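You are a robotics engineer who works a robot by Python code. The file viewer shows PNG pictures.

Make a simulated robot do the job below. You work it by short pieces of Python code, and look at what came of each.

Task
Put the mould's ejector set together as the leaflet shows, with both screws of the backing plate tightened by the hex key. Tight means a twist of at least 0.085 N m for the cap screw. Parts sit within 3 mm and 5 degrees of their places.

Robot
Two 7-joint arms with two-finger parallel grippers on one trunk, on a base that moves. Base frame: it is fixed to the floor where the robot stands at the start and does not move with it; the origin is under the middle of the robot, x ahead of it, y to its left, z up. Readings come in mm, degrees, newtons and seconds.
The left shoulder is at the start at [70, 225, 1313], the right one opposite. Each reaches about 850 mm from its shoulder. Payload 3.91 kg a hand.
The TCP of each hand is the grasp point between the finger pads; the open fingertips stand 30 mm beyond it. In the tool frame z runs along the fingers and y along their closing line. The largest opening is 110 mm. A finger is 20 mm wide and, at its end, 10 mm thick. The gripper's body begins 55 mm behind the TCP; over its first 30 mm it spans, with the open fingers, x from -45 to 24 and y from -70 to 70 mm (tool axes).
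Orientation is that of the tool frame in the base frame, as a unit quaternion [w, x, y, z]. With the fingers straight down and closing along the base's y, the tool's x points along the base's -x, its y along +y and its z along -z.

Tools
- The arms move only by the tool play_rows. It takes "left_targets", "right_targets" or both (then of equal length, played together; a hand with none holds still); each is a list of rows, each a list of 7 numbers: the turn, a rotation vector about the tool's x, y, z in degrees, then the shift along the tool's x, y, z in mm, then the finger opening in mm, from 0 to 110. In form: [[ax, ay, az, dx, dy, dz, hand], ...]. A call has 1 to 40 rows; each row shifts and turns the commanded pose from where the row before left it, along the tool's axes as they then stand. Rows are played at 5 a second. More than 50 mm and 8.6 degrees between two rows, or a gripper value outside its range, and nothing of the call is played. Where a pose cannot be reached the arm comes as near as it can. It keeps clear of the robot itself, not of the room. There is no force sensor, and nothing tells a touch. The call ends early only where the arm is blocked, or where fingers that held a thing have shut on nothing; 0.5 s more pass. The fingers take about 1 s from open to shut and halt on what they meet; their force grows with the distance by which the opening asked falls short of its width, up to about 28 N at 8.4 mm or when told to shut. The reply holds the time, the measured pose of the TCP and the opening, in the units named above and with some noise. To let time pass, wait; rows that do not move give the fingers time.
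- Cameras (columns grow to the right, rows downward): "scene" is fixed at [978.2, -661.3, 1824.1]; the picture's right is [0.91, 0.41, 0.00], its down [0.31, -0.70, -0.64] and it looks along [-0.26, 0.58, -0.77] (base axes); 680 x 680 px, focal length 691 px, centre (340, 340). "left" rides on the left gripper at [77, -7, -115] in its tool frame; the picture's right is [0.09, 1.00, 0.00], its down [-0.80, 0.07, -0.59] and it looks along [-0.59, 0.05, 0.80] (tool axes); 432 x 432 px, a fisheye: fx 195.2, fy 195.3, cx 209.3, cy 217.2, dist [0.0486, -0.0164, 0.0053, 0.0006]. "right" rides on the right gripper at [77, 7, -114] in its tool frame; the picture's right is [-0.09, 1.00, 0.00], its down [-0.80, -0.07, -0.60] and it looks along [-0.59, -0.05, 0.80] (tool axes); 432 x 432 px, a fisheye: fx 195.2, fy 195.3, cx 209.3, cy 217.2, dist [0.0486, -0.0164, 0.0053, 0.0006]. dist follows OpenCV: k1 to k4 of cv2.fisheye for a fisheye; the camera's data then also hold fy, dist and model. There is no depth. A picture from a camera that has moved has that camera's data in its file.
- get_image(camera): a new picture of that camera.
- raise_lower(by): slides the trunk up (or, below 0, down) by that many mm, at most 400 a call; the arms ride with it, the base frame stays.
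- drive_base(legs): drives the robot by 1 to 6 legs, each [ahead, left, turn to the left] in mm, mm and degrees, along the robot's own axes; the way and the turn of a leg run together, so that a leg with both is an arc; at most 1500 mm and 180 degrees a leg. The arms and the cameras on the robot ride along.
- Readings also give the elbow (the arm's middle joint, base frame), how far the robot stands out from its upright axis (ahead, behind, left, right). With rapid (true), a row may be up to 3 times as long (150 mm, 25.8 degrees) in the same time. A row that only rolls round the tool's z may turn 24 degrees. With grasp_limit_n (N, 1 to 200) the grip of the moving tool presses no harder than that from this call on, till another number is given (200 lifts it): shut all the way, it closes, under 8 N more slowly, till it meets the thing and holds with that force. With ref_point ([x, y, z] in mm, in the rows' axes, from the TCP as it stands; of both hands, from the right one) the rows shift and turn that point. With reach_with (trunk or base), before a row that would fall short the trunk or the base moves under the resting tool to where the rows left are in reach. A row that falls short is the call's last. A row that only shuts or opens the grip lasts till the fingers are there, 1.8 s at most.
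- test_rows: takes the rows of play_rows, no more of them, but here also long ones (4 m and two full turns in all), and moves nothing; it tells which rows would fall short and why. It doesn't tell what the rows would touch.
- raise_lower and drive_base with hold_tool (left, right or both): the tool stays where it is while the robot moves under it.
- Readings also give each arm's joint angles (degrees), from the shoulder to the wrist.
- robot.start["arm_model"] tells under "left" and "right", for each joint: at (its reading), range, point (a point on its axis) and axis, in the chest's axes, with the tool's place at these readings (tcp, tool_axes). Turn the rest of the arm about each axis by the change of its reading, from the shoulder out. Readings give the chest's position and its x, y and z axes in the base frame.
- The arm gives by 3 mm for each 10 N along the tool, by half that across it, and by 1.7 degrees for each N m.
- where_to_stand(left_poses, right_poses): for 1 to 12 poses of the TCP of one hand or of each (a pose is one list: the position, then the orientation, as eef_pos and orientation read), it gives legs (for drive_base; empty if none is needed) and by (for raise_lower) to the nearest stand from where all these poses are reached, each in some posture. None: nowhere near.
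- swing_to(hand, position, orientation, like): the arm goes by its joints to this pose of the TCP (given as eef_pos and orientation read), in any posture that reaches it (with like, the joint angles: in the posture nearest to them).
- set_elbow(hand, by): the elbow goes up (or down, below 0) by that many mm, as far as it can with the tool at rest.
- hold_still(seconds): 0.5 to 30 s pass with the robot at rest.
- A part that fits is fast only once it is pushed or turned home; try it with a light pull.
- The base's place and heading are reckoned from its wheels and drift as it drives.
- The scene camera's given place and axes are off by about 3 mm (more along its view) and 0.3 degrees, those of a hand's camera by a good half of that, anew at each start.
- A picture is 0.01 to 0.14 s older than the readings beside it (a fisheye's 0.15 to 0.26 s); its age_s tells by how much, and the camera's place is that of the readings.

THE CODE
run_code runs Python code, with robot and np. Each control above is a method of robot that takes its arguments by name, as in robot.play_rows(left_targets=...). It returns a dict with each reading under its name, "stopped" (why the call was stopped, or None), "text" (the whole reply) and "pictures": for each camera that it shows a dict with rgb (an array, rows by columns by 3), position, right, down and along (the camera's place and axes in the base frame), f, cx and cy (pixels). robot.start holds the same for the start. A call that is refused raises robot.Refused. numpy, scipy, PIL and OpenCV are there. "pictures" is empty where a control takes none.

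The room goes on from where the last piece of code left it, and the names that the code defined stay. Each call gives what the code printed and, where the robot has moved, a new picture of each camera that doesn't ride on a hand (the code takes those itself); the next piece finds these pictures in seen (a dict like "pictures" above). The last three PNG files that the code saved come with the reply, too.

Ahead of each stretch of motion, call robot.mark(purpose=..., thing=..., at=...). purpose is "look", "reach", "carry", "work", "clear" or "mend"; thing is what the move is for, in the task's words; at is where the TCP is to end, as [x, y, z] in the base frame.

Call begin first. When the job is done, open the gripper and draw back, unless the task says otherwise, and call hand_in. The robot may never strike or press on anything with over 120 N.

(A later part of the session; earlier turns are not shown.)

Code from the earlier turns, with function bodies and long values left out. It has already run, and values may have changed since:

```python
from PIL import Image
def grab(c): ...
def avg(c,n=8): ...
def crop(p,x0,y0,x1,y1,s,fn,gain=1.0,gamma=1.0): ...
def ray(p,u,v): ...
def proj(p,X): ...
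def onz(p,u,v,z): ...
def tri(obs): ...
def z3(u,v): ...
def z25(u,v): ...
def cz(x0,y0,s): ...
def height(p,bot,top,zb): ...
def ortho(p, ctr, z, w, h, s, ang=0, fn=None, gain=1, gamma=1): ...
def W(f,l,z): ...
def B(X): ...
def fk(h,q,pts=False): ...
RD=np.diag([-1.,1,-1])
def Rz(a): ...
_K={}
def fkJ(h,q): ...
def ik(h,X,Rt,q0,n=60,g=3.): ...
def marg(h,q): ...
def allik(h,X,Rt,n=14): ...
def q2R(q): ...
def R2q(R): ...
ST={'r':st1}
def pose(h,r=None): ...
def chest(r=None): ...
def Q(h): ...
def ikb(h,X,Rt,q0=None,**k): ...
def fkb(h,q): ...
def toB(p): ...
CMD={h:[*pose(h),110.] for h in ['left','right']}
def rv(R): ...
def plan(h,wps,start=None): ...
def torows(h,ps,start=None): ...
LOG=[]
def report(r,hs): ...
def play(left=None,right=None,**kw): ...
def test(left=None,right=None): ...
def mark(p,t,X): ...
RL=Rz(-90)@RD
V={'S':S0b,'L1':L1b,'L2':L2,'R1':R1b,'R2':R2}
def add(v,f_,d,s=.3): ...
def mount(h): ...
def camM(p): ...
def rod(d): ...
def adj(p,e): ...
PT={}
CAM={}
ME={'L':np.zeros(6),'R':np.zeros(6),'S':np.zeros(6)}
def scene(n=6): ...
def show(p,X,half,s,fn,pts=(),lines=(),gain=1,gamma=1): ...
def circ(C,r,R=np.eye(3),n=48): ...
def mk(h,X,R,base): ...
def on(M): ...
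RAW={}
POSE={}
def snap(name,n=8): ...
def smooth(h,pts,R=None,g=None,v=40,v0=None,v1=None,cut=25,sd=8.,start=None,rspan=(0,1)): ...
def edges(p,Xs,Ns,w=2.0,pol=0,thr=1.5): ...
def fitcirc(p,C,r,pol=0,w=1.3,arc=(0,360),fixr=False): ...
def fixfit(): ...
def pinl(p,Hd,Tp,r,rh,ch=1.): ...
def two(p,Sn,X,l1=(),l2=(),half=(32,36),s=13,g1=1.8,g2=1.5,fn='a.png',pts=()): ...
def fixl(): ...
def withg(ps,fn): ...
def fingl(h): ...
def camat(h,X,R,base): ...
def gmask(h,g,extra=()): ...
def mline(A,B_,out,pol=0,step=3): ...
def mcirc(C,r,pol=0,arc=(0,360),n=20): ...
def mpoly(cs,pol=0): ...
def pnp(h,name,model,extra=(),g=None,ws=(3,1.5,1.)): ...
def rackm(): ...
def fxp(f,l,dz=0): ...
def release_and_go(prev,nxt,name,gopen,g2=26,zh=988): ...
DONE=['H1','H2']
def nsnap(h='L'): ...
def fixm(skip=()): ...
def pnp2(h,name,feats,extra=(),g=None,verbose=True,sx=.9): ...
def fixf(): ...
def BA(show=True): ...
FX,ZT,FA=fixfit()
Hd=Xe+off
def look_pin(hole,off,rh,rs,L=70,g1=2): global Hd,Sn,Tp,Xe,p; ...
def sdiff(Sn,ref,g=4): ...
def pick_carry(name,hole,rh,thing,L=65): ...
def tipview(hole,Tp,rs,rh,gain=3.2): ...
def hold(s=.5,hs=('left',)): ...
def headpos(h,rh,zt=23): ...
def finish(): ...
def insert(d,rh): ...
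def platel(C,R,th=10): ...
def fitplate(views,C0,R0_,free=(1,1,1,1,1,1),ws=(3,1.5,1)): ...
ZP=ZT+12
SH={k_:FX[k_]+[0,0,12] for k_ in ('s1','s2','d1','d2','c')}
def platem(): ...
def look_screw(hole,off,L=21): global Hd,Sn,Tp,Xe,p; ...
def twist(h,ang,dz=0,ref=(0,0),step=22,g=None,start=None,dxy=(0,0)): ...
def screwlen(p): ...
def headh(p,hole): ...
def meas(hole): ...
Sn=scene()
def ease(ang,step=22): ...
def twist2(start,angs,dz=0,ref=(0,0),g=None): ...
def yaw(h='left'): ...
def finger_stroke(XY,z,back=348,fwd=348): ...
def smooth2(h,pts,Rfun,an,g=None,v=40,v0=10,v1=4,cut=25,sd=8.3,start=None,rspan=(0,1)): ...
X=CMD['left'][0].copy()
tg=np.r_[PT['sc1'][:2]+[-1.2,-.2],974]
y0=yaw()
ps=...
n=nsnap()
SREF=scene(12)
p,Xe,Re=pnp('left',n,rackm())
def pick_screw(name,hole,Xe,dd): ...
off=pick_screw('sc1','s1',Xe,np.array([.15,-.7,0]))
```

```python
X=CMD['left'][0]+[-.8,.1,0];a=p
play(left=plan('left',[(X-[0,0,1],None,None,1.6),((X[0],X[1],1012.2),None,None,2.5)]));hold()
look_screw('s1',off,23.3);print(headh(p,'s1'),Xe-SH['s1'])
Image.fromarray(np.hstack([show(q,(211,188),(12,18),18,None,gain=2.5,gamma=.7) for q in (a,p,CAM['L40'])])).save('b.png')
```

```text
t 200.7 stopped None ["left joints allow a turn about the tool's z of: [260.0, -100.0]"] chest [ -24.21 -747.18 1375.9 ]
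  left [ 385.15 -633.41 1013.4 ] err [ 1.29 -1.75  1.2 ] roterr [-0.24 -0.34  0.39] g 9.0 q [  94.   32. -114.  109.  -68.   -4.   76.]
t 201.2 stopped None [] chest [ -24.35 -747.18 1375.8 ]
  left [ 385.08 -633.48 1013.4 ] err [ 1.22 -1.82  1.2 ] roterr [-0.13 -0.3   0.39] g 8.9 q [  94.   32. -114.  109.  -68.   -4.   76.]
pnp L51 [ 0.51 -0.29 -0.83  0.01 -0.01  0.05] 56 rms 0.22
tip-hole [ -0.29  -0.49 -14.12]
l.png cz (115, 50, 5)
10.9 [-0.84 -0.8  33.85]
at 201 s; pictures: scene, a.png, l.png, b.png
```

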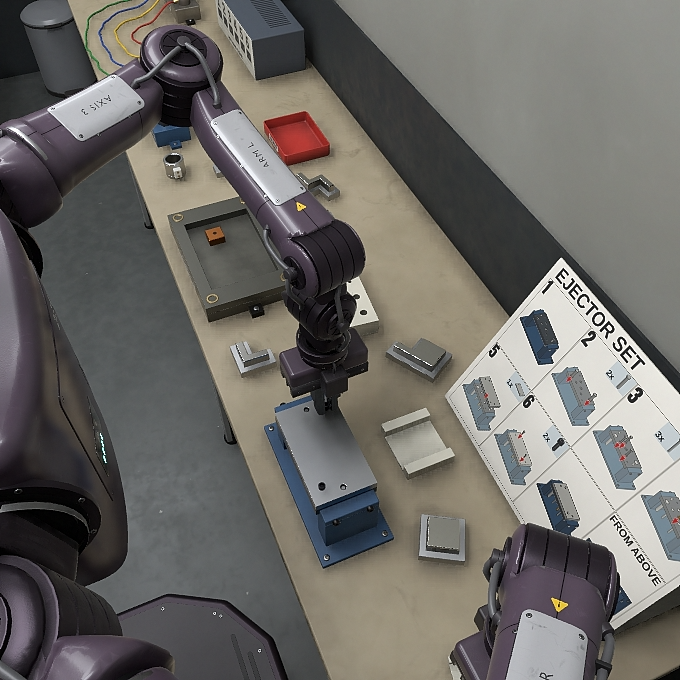

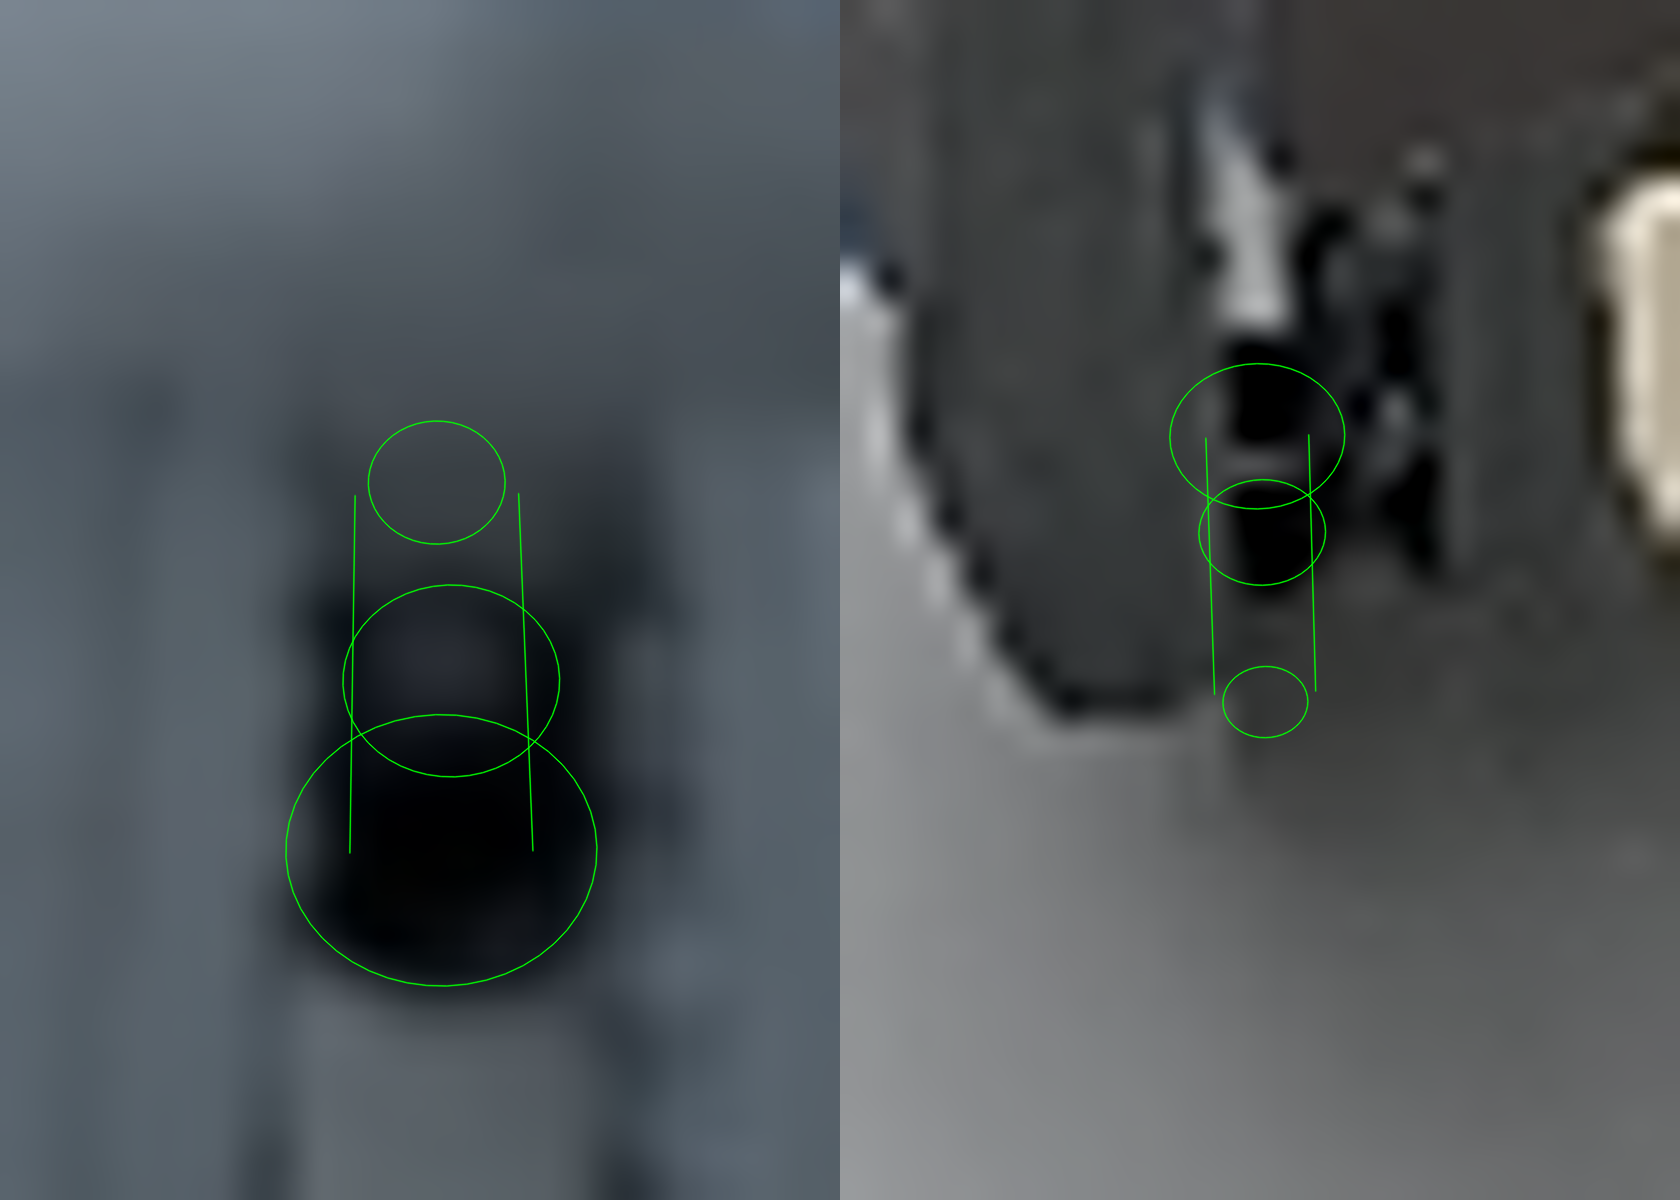

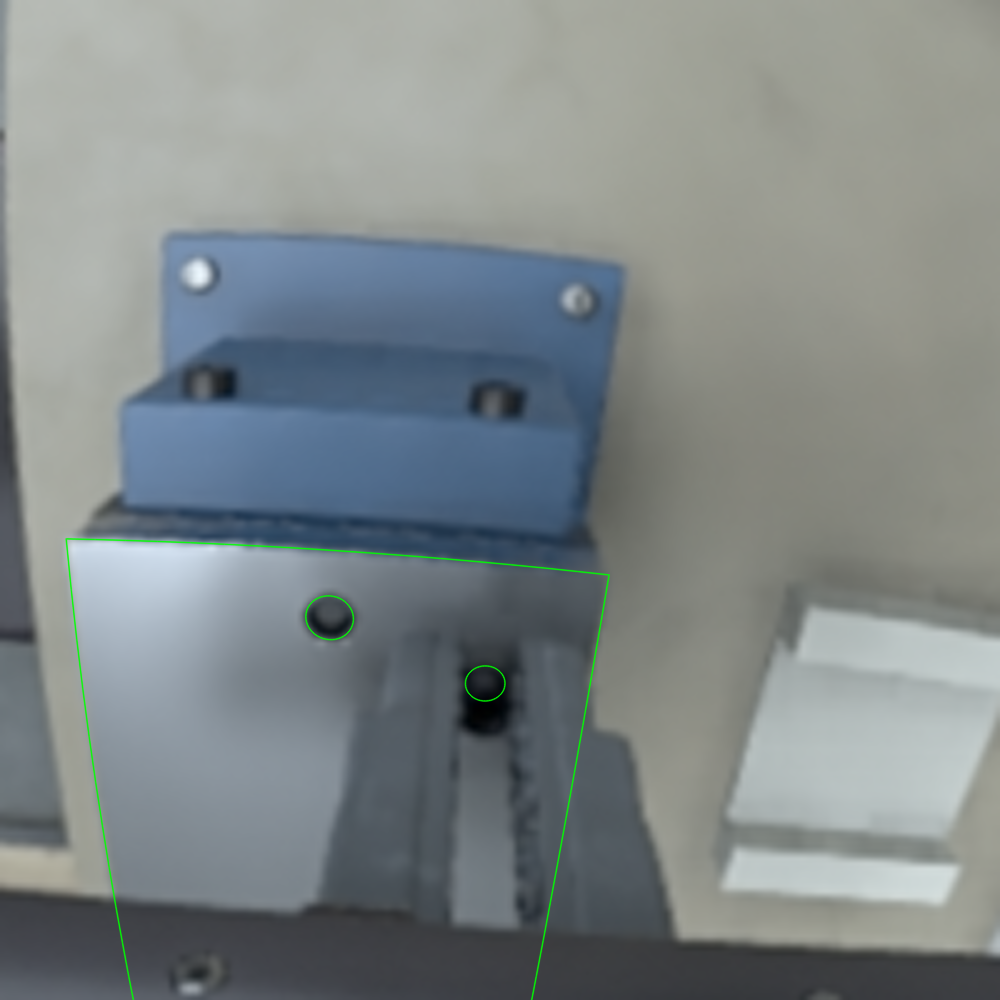

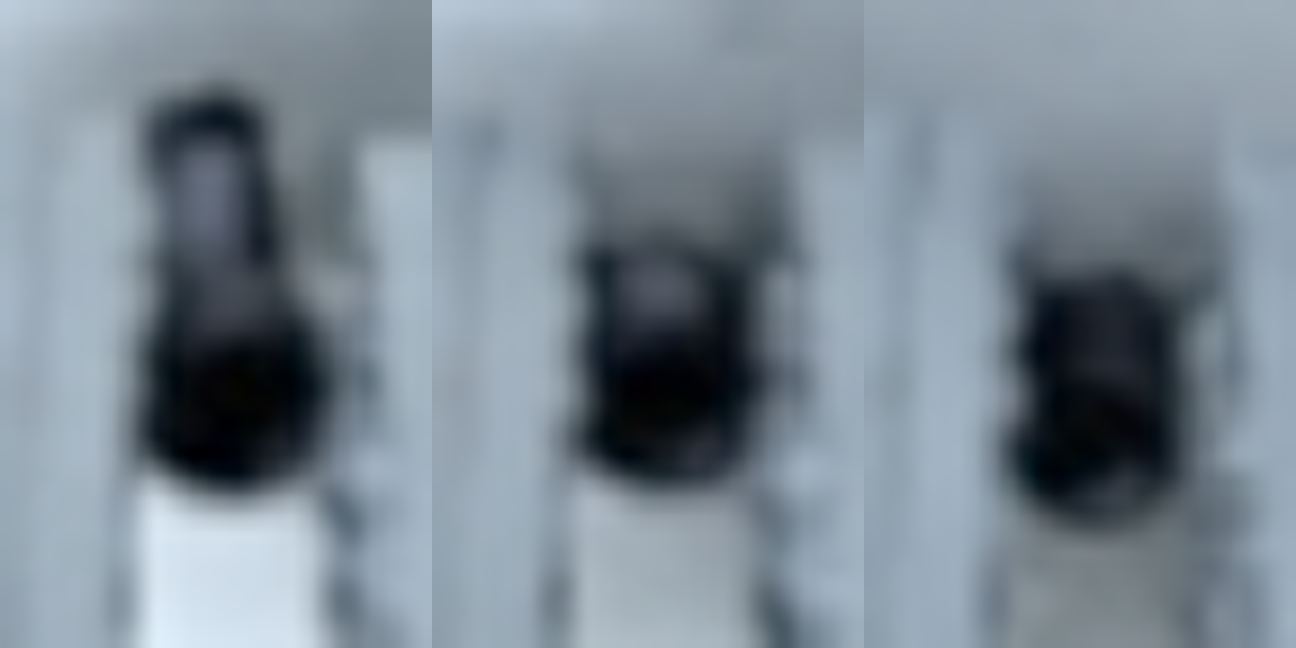

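```python
im=meas('s1');k_=nsnap();p=CAM[k_]
Image.fromarray(im).save('a.png')
show(p,(216,216),216,2,'b.png',gain=1.5,gamma=.8);print(pose('left'),ST['r']['left_grip_width'])
```

```text
pnp L52 [ 0.5  -0.27 -0.83  0.01 -0.01  0.07] 55 rms 0.21
L52 [-0.85 -0.78 33.85] head 10.9
b.png cz (0, 0, 2)
(array([ 385.08, -633.48, 1013.4 ]), array([[-0.01,  1.  ,  0.01],
       [ 1.  ,  0.01, -0.  ],
       [-0.  ,  0.01, -1.  ]])) 8.9
at 201 s; pictures: a.png, b.png
```

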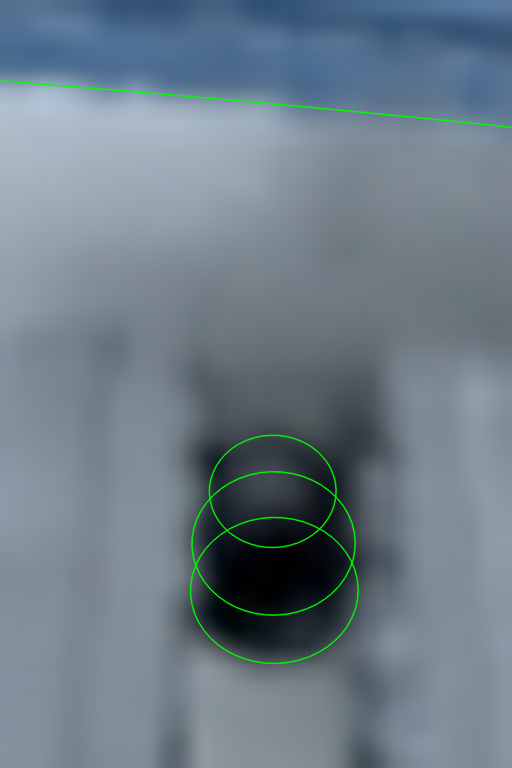

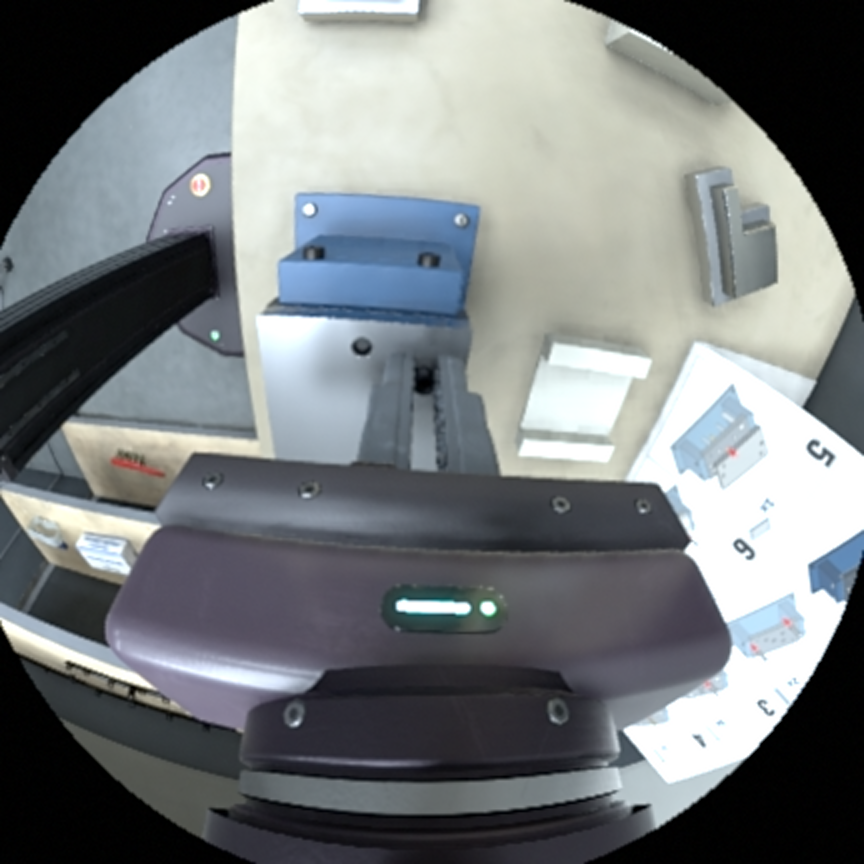

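```python
mark('work','cap screw',[384.2,-631.4,1011.2])
ps=plan('left',[([384.2,-631.4,1011.7],None,None,2)])
ps+=twist2(ps[-1],ease(250),-.5)
r=play(left=ps,grasp_limit_n=10)
hold();a=meas('s1')
Image.fromarray(a).save('a.png');print(yaw())
```

```text
t 204.7 stopped None ["left joints allow a turn about the tool's z of: [10.0, -350.0]"] chest [ -24.69 -748.58 1377.3 ]
  left [ 384.96 -633.05 1012.4 ] err [ 0.76 -1.65  1.2 ] roterr [-0.47 -0.   -0.3 ] g 8.9 q [ 109.   24. -133.  111.  -51.    4. -168.]
t 205.2 stopped None [] chest [ -24.55 -748.59 1377.3 ]
  left [ 385.02 -633.12 1012.3 ] err [ 0.82 -1.72  1.1 ] roterr [-0.2   0.17 -0.14] g 8.9 q [ 109.   24. -133.  111.  -51.    4. -168.]
pnp L54 [ 1.67 -0.27 -0.09 -0.07  0.05 -0.21] 139 rms 0.14
L54 [ 0.65 -0.53 33.58] head 10.0
20.000000000000004
at 205 s; pictures: scene, a.png
```

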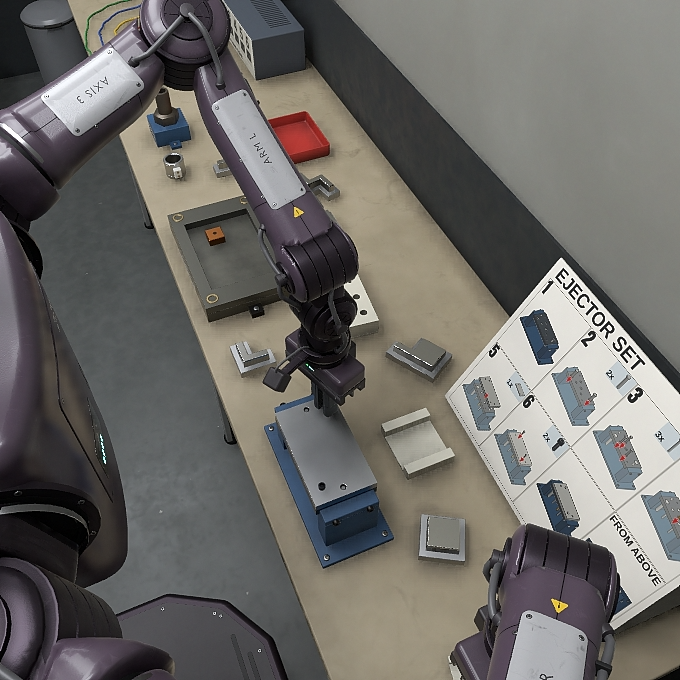

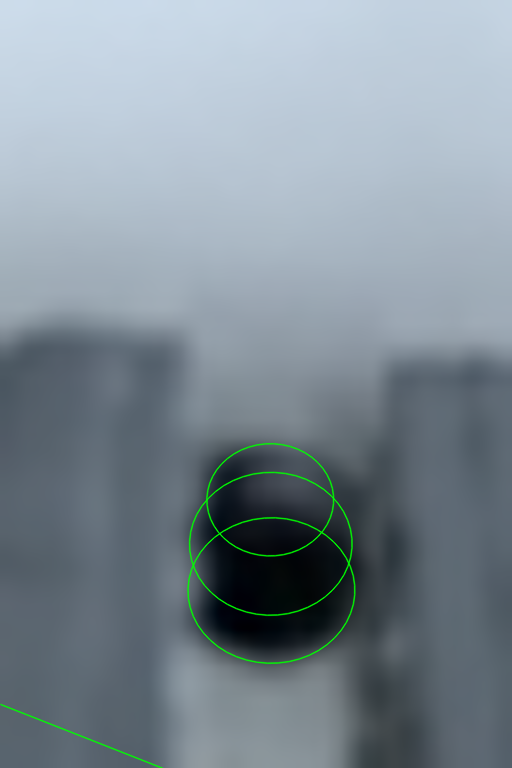

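```python
mark('work','cap screw',[384.2,-631.4,1014.2])
r=play(left=plan('left',[([384.2,-631.4,1014.2],None,None,1.5)]))
hold();a=meas('s1')
Image.fromarray(a).save('a.png')
```

```text
t 205.8 stopped None ["left joints allow a turn about the tool's z of: [10.0, -350.0]"] chest [ -23.14 -750.55 1375.7 ]
  left [ 385.02 -633.12 1012.4 ] err [ 0.82 -1.72 -1.8 ] roterr [-0.28  0.3  -0.14] g 8.9 q [ 109.   24. -133.  111.  -51.    4. -168.]
t 206.3 stopped None [] chest [ -23.14 -750.55 1375.9 ]
  left [ 384.96 -633.05 1012.4 ] err [ 0.76 -1.65 -1.8 ] roterr [-0.31  0.19 -0.14] g 8.9 q [ 109.   24. -133.  111.  -51.    4. -168.]
pnp L55 [ 1.66 -0.28 -3.   -0.06  0.04 -0.2 ] 139 rms 0.17
L55 [ 0.64 -0.53 33.67] head 10.1
at 206 s; pictures: scene, a.png
```

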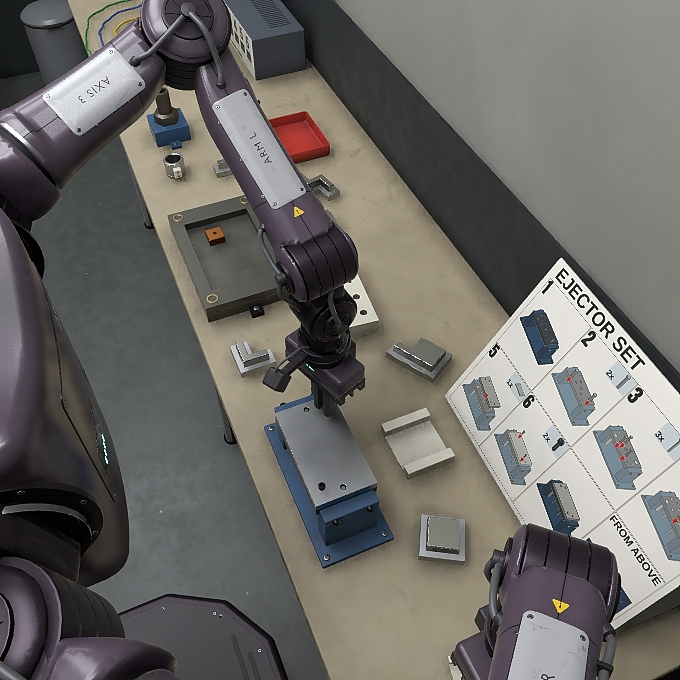

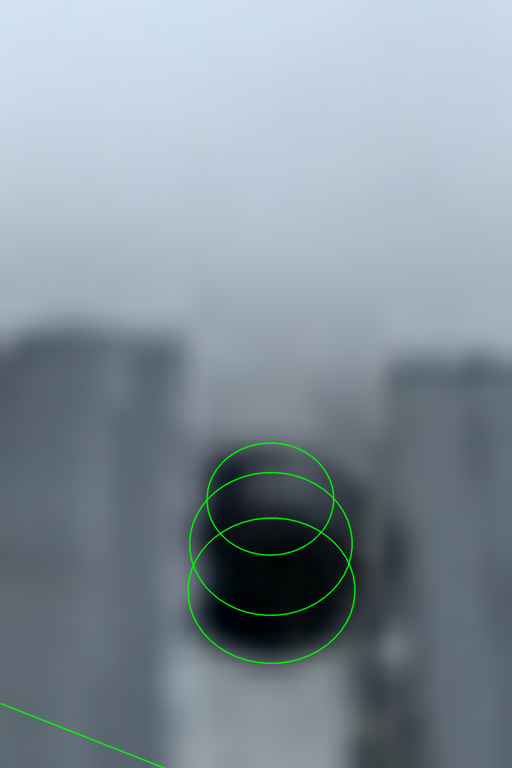

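```python
mark('work','cap screw',[384.2,-631.3,1011.3])
finger_stroke((384.2,-631.3),1011.8)
finger_stroke((384.2,-631.3),1011.6)
hold();a=meas('s1')
Image.fromarray(a).save('a.png')
```

```text
t 213.0 stopped None ["left joints allow a turn about the tool's z of: [360.0, 0.0]"] chest [ -24.32 -748.24 1379.8 ]
  left [ 384.91 -632.41 1013.3 ] err [ 0.71 -1.11  1.5 ] roterr [-0.25 -0.03  0.49] g 9.3 q [  84.   35. -102.  107.  -76.  -10.  170.]
t 217.2 stopped None ["left joints allow a turn about the tool's z of: [10.0, -350.0]"] chest [ -23.53 -749.83 1377.1 ]
  left [ 386.26 -632.4  1012.  ] err [ 2.06 -1.1   0.7 ] roterr [-0.22  0.05  0.02] g 9.2 q [ 109.   24. -134.  111.  -51.    4. -168.]
t 223.6 stopped None ["left joints allow a turn about the tool's z of: [360.0, 0.0]"] chest [ -22.4  -747.96 1374.4 ]
  left [ 385.73 -633.15 1011.8 ] err [ 1.53 -1.85  0.2 ] roterr [-0.07  0.15  0.39] g 9.2 q [  86.   35. -104.  108.  -75.   -8.  171.]
t 227.8 stopped None ["left joints allow a turn about the tool's z of: [10.0, -350.0]"] chest [ -23.99 -748.89 1378.3 ]
  left [ 384.71 -632.19 1012.5 ] err [ 0.51 -0.89  1.4 ] roterr [-0.61 -0.09 -0.05] g 8.6 q [ 110.   23. -135.  111.  -49.    4. -168.]
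t 228.3 stopped None [] chest [ -23.99 -748.89 1378.2 ]
  left [ 384.71 -632.19 1012.5 ] err [ 0.51 -0.89  1.4 ] roterr [-0.47 -0.   -0.05] g 8.6 q [ 110.   23. -135.  111.  -49.    4. -168.]
pnp L56 [ 2.18 -0.33 -0.1  -0.11  0.01 -0.11] 140 rms 0.14
L56 [ 1.17 -0.48 33.47] head 8.5
at 228 s; pictures: scene, a.png
```

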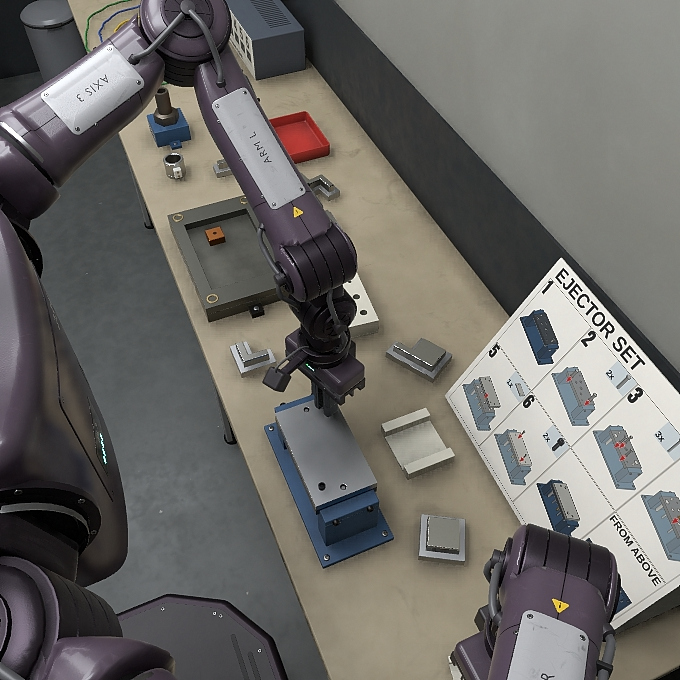

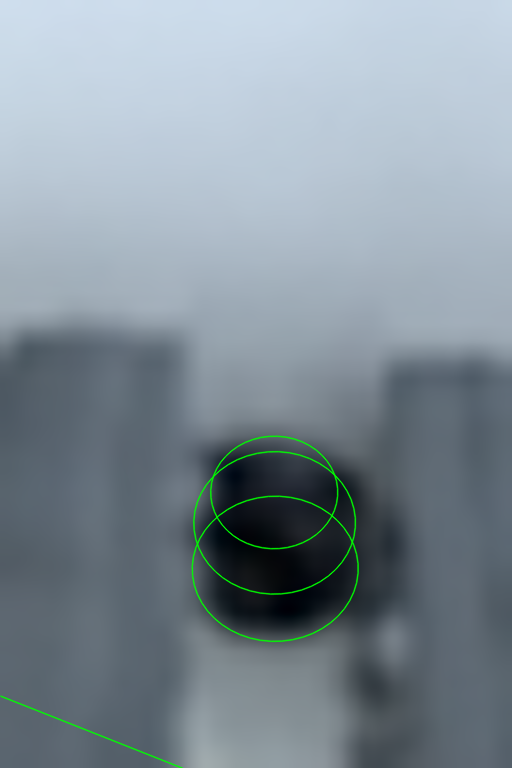

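```python
mark('work','cap screw',[384.0,-631.3,1011.0])
finger_stroke((384.0,-631.3),1011.4)
hold();a=meas('s1');YAW_S1=yaw()
Image.fromarray(a).save('a.png')
kR=nsnap('R');print(kR);show(CAM[kR],(216,216),216,2,'b.png',gain=1.1,gamma=.9)
show(CAM[kR],(205,155),(50,55),9,'c.png',gain=1.0,gamma=.9)
```

```text
t 234.9 stopped None ["left joints allow a turn about the tool's z of: [360.0, 0.0]"] chest [ -24.09 -747.9  1379.4 ]
  left [ 386.19 -632.32 1014.4 ] err [ 2.19 -1.02  3.  ] roterr [-0.32  0.12  0.39] g 8.6 q [  85.   35. -104.  107.  -75.   -8.  170.]
t 239.2 stopped None ["left joints allow a turn about the tool's z of: [10.0, -350.0]"] chest [ -23.57 -748.91 1376.9 ]
  left [ 384.91 -632.41 1013.  ] err [ 0.91 -1.11  2.1 ] roterr [-0.05 -0.22  0.11] g 8.5 q [ 108.   24. -132.  111.  -52.    3. -168.]
t 239.7 stopped None [] chest [ -23.64 -748.83 1376.9 ]
  left [ 384.98 -632.34 1013.  ] err [ 0.98 -1.04  2.1 ] roterr [-0.28 -0.17  0.27] g 8.5 q [ 108.   25. -132.  111.  -52.    3. -168.]
pnp L57 [ 2.95  0.02  0.32 -0.14  0.01  0.17] 142 rms 0.15
L57 [ 1.73 -0.13 33.69] head 7.3
R58
b.png cz (0, 0, 2)
c.png cz (155, 100, 9)
at 240 s; pictures: scene, a.png, b.png, c.png
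```

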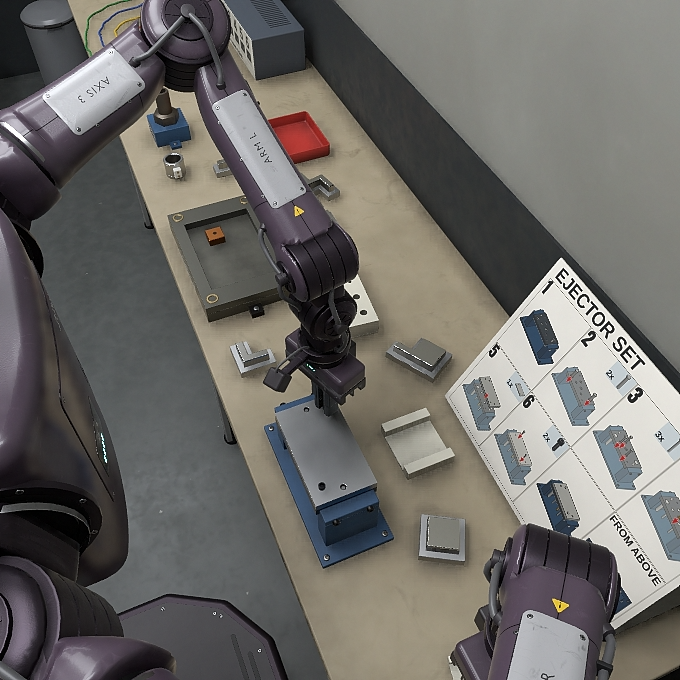

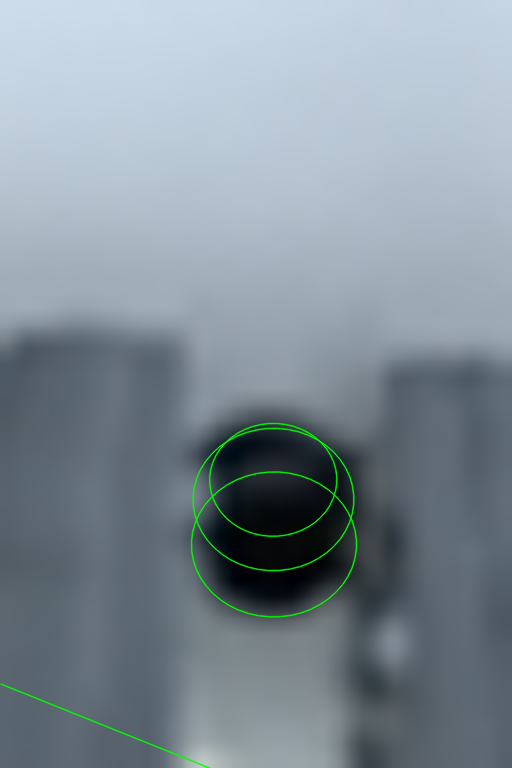

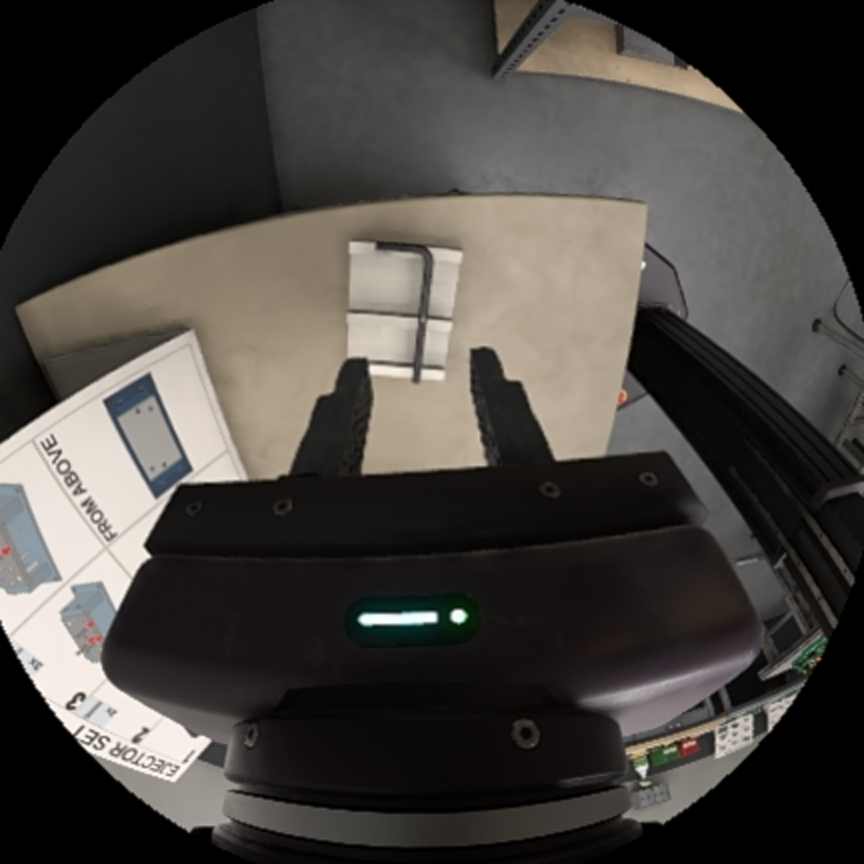

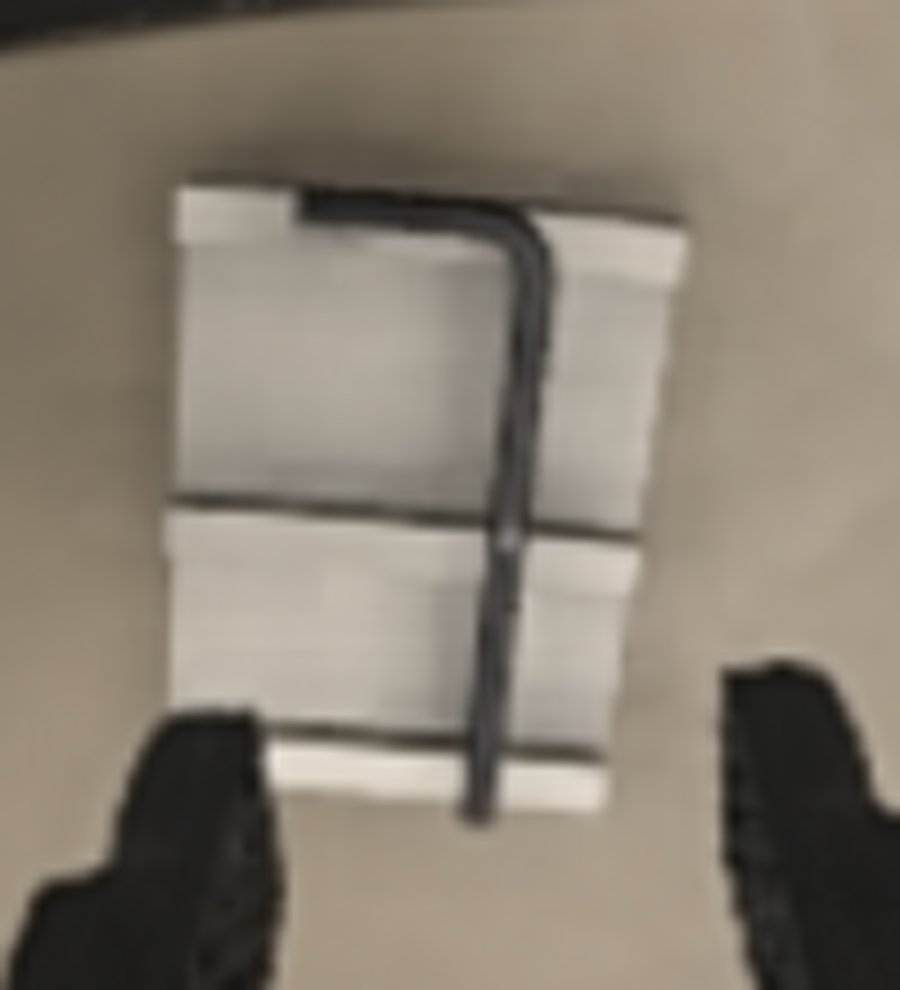

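```python
print(ME)
print(V.keys(),[k for k in CAM if k[0]!='L'])
p=CAM['R58'];c=cz(155,100,9)
for z in (895,900,905,910):
    print(z,[onz(p,*c(u,v),z).round(1) for u,v in [(477,826),(536,222),(298,204)]])
print(p['position'],POSE['R58'],pose('right'))
```

```text
{'L': array([-0.88, -0.82, -1.63, -0.2 , -0.1 , -0.13]), 'R': array([-0.25,  0.04,  0.89, -0.14,  0.16, -0.03]), 'S': array([-1.28, -3.78,  3.59,  0.07,  0.12,  0.22])}
dict_keys(['S', 'L1', 'L2', 'R1', 'R2', 'L3', 'L4', 'L5', 'L6', 'L7', 'L8', 'L9', 'L10', 'L11', 'L12', 'L13', 'L14', 'L15', 'L16', 'L17', 'L18', 'L19', 'L20', 'L21', 'L22', 'L23', 'L24', 'L25', 'L26', 'L27', 'L28', 'L29', 'L30', 'L31', 'L32', 'L33', 'L34', 'L35', 'L36', 'L37', 'L38', 'L39', 'L40', 'L41', 'L42', 'L43', 'L44', 'L45', 'L46', 'L47', 'L48', 'L49', 'L50', 'L51', 'L52', 'L53', 'L54', 'L55', 'L56', 'L57', 'R58']) ['S', 'R1', 'R58']
895 [array([ 421.9, -989.4,  895. ]), array([  406. , -1080.4,   895. ]), array([  436.9, -1085.9,   895. ])]
900 [array([ 421.7, -992.2,  900. ]), array([  406. , -1081.3,   900. ]), array([  436.3, -1086.7,   900. ])]
905 [array([ 421.4, -994.9,  905. ]), array([  406.1, -1082.1,   905. ]), array([  435.7, -1087.4,   905. ])]
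910 [array([ 421.1, -997.7,  910. ]), array([  406.2, -1083. ,   910. ]), array([  435.1, -1088.1,   910. ])]
[  408.6  -1121.16  1133.6 ] (array([  415., -1045.,  1020.]), array([[ 0., -1.,  0.],
       [-1., -0.,  0.],
       [-0., -0., -1.]])) (array([  412.84, -1045.33,  1022.5 ]), array([[-0., -1.,  0.],
       [-1.,  0., -0.],
       [ 0., -0., -1.]]))
at 240 s; pictures: none, as the robot has not moved
```

```python
def keyl(z,p=CAM['R58']):
    c=cz(155,100,9);return np.array([onz(p,*c(u,v),z) for u,v in [(477,826),(536,222),(298,204)]])
print(CAM['R1']['position'],CAM['S']['position'])
show(CAM['R1'],keyl(900)[:2].mean(0),40,11,'a.png',lines=[keyl(900)])
S0_=dict(CAM['S'])
show(S0_,keyl(900)[0],40,11,'b.png',lines=[keyl(900)])
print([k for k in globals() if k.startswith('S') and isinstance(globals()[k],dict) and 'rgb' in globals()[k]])
```

```text
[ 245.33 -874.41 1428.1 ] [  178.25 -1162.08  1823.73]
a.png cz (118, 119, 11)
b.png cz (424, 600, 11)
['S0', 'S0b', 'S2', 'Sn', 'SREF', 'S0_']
at 240 s; pictures: a.png, b.png
```

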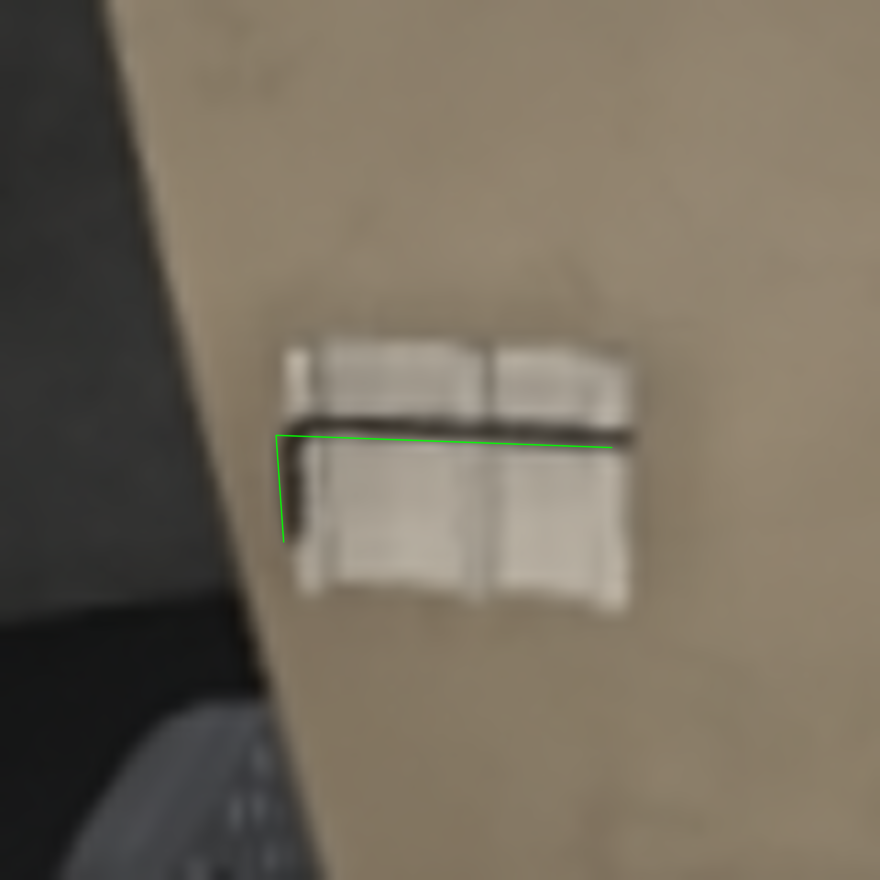

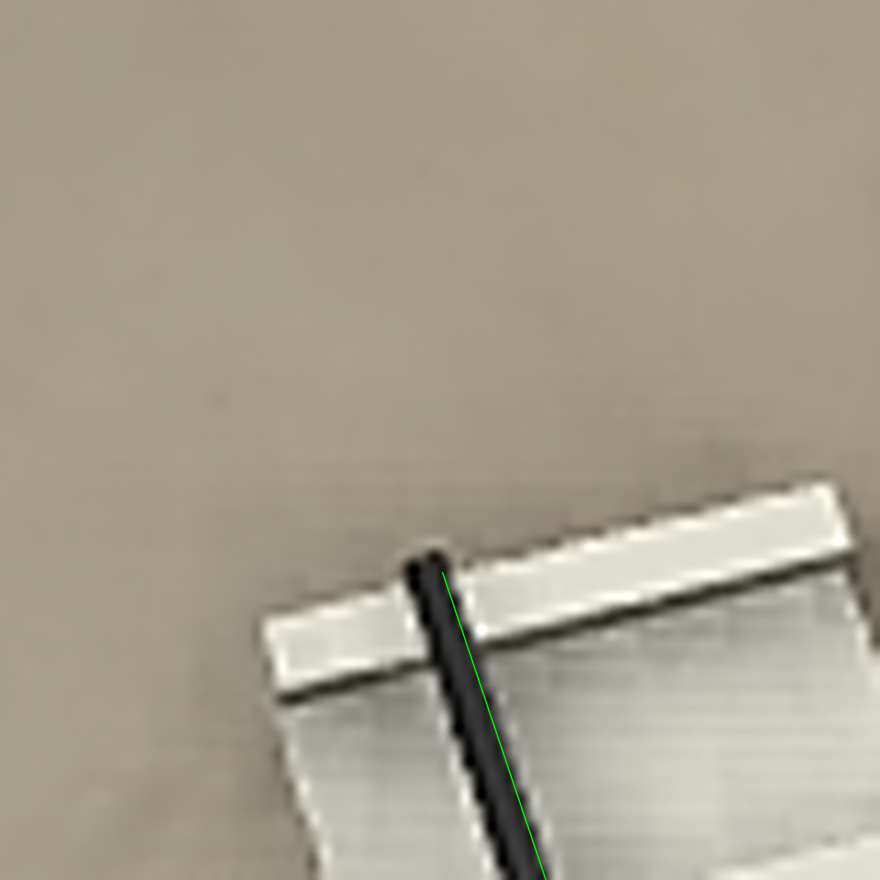

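```python
c=cz(155,100,9);c1=cz(118,119,11);cs=cz(424,600,11)
for nm,p in [('cmd',CAM['R58']),('read',camat('right',*pose('right'),RAW['R58']))]:
    print(nm)
    print('tip',tri([(p,*c(477,826)),(CAM['R1'],*c1(637,437)),(S0_,*cs(424,553))]))
    print('tip RS',tri([(p,*c(477,826)),(S0_,*cs(424,553))]))
    print('elb',tri([(p,*c(536,222)),(CAM['R1'],*c1(292,422))]))
    print('sh',tri([(p,*c(298,204)),(CAM['R1'],*c1(295,545))]))
    print('corner',tri([(p,*c(604,812)),(S0_,*cs(262,620))]))
print([onz(S0_,*cs(u,v),890).round(1) for u,v in [(262,620),(830,480),(853,546),(279,690)]])
print([onz(CAM['R1'],*c1(u,v),890).round(1) for u,v in [(637,437),(292,422),(295,545)]])
print([ (l[0],l[1]['right'][0][0]) for l in LOG[-12:]])
```

```text
cmd
tip (array([ 422.67, -987.39,  891.03]), [array([-0.36, -0.07]), array([-0.14,  0.01]), array([-0.53, -0.24])])
tip RS (array([ 422.23, -988.53,  893.68]), [array([-0.14,  0.11]), array([-0.1 ,  0.17])])
elb (array([  406.01, -1079.62,   890.41]), [array([-0.06,  0.04]), array([-0.02, -0.02])])
sh (array([  437.9 , -1085.54,   896.06]), [array([-0.9 ,  0.55]), array([-0.22, -0.35])])
corner (array([ 402.39, -986.76,  889.24]), [array([-0.22,  0.21]), array([-0.14,  0.32])])
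read
tip (array([ 421.79, -987.37,  892.87]), [array([-0.82, -0.02]), array([-0.28, -0.06]), array([-0.94, -0.38])])
tip RS (array([ 420.87, -989.45,  897.57]), [array([-0.35,  0.27]), array([-0.26,  0.43])])
elb (array([  405.02, -1079.45,   891.67]), [array([-0.53,  0.35]), array([-0.16, -0.2 ])])
sh (array([  437.05, -1085.42,   896.84]), [array([-1.32,  0.79]), array([-0.33, -0.51])])
corner (array([ 401.13, -987.73,  893.19]), [array([-0.4 ,  0.38]), array([-0.27,  0.6 ])])
[array([ 402.6, -986.6,  890. ]), array([ 471. , -999.6,  890. ]), array([  469.5, -1007. ,   890. ]), array([ 400.6, -994.1,  890. ])]
[array([ 423. , -987.2,  890. ]), array([  406.2, -1079.7,   890. ]), array([  441.3, -1087.5,   890. ])]
[(204.7, array([  413.05, -1045.41,  1023.5 ])), (205.2, array([  413.12, -1045.48,  1023.5 ])), (205.8, array([  414.91, -1046.69,  1021.4 ])), (206.3, array([  414.56, -1046.6 ,  1021.8 ])), (213.0, array([  412.62, -1045.39,  1022.5 ])), (217.2, array([  412.91, -1045.4 ,  1022.4 ])), (223.6, array([  412.91, -1045.4 ,  1022.3 ])), (227.8, array([  412.42, -1045.31,  1022.7 ])), (228.3, array([  412.69, -1045.47,  1022.5 ])), (234.9, array([  412.62, -1045.53,  1022.5 ])), (239.2, array([  412.91, -1045.4 ,  1022.4 ])), (239.7, array([  412.84, -1045.33,  1022.5 ]))]
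at 240 s; pictures: none, as the robot has not moved
```

```python
KT=np.array([422.6,-987.5,891.5]);KE=np.array([406.0,-1079.7,891.5]);KU=(KE-KT)/np.linalg.norm(KE-KT)
p=CAM['R58']
for u,v in [(520,808),(520,762),(545,583),(545,540),(590,268),(590,218)]:
    print(((onz(p,*c(u,v),889)-KT)@KU).round(1),end=' ')
print();print(_K['right'][7])
def RH(psi,pit=0):
    a=np.radians(psi);b=np.radians(pit);z=np.array([np.cos(a)*np.cos(b),np.sin(a)*np.cos(b),-np.sin(b)]);y=np.array([np.sin(a),-np.cos(a),0]);return np.c_[np.cross(y,z),y,z]
RK=Rz(79.7)@RD;XG=KT+25*KU+[0,0,24]
qg,e=ikb('right',XG,RK);print('grasp',XG,qg.round(),e,fkb('right',qg)[2].round())
for psi in (45,60,75,90):
  for XH in ([340,-875,1050],[380,-875,1050]):
    q=qg.copy();mm=[];el=[]
    ps=plan('right',[(XG+[0,0,60],RK,0,30),(XH,RH(psi),0,30,8)],start=[XG,RK,0])
    for X,R,g in ps:
        q,e=ikb('right',X,R,q,n=8,g=.5);mm.append((marg('right',q),e));el.append(fkb('right',q)[2][[3,5]])
    el=np.array(el);print(psi,XH,len(ps),q.round(),np.min(mm,0)[0].round(),np.max(mm,0)[1].round(1),'elbow',el[-1,0].round(),'wrist',el[-1,1].round(),'minl',el[:,:,1].min(0).round())
```

```text
2.5 10.6 40.6 47.3 87.8 94.7 
[[ -66.  170.]
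 [ -23.  147.]
 [-147.  147.]
 [   2.  144.]
 [ -84.   84.]
 [-115.  115.]
 [-172.  172.]]
grasp [  418.17 -1012.1    915.5 ] [  74.   50. -106.   92.  -62.  -11.   51.] 7.219561767423567e-12 [[   42.  -904.  1377.]
 [   42.  -974.  1377.]
 [   98. -1043.  1361.]
 [  241. -1191.  1315.]
 [  427. -1023.  1179.]
 [  418. -1012.  1105.]
 [  418. -1012.  1050.]]
45 [340, -875, 1050] 22 [  48.   66. -126.  117.   59.   13. -133.] 0.0 22.0 elbow [  136. -1241.  1276.] wrist [  206. -1009.  1050.] minl [-1241. -1012.]
45 [380, -875, 1050] 22 [  54.   63. -127.  112.   57.   10. -127.] 0.0 7.4 elbow [  157. -1234.  1278.] wrist [  246. -1009.  1050.] minl [-1234. -1012.]
60 [340, -875, 1050] 23 [  52.   70. -121.  113.   43.   28. -128.] 13.0 0.0 elbow [  128. -1251.  1295.] wrist [  245. -1040.  1050.] minl [-1251. -1040.]
60 [380, -875, 1050] 23 [  56.   67. -120.  108.   43.   27. -123.] 14.0 0.0 elbow [  148. -1243.  1292.] wrist [  285. -1040.  1050.] minl [-1248. -1040.]
75 [340, -875, 1050] 25 [  54.   70. -115.  108.   29.   42. -127.] 14.0 0.0 elbow [  132. -1251.  1300.] wrist [  291. -1059.  1050.] minl [-1261. -1059.]
75 [380, -875, 1050] 25 [  57.   66. -114.  102.   30.   43. -121.] 14.0 0.0 elbow [  153. -1241.  1294.] wrist [  331. -1059.  1050.] minl [-1258. -1059.]
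90 [340, -875, 1050] 24 [ -1.  37.  -9.  92. -80.  37. 172.] 0.0 29.1 elbow [   58. -1153.  1135.] wrist [  340. -1065.  1050.] minl [-1210. -1076.]
90 [380, -875, 1050] 24 [  9.  36. -14.  83. -81.  37. 172.] 0.0 25.8 elbow [   98. -1146.  1136.] wrist [  380. -1065.  1050.] minl [-1204. -1076.]
at 240 s; pictures: none, as the robot has not moved
```

```python
DONE.append('s1')
XS=np.array([378,-700,1170.]);mark('clear','cap screw',XS)
ps=plan('left',[(None,None,24,4)])
R0=CMD['left'][1].copy()
ps+=smooth2('left',[[384,-631.3,1090],XS],lambda t:R0@Rz(-100*t),100,24,v=30,v0=6,v1=6,cut=50,start=ps[-1],rspan=(.1,1))
r=play(left=ps)
assert not r['stopped']
XP=XG+[0,0,32];mark('reach','hex key',XG)
r=play(right=smooth2('right',[XP],lambda t:Rz(90-10.3*t)@RD,10.3,24,v=25))
hold(.5,('left','right'));kR=nsnap('R');p=CAM[kR];print(kR)
KS=KE+33*np.array([-KU[1],KU[0],0])
show(p,(205,160),(70,75),7,'a.png',lines=[[KT,KE,KS]],gamma=.9)
```

```text
t 243.6 stopped None ["left joints allow a turn about the tool's z of: [120.0, -230.0]"] chest [ -23.99 -748.75 1376.3 ]
  left [ 379.38 -699.7  1172.5 ] err [1.38 0.3  2.5 ] roterr [ 0.07 -0.09  0.64] g 23.7 q [ 120.   22. -111.  113.  -70.   22.  -59.]
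t 245.4 stopped None ["right joints allow a turn about the tool's z of: [120.0, -240.0]"] chest [ -24.04 -748.39 1376.8 ]
  right [  418.56 -1012.02   949.6 ] err [0.39 0.09 2.1 ] roterr [-0.3  -0.21 -0.08] g 24.0 q [  91.   49. -123.   99.  -58.   -4.   59.]
t 245.9 stopped None [] chest [ -24.18 -748.39 1376.8 ]
  left [ 378.1  -699.79 1172.2 ] err [0.1  0.21 2.2 ] roterr [ 0.07 -0.09  0.41] g 23.7 q [ 120.   21. -111.  113.  -70.   22.  -59.]
  right [  418.56 -1012.02   950.  ] err [0.39 0.09 2.5 ] roterr [-0.3  -0.21 -0.08] g 24.0 q [  91.   49. -123.   99.  -58.   -4.   59.]
R59
a.png cz (135, 85, 7)
at 246 s; pictures: scene, a.png
```

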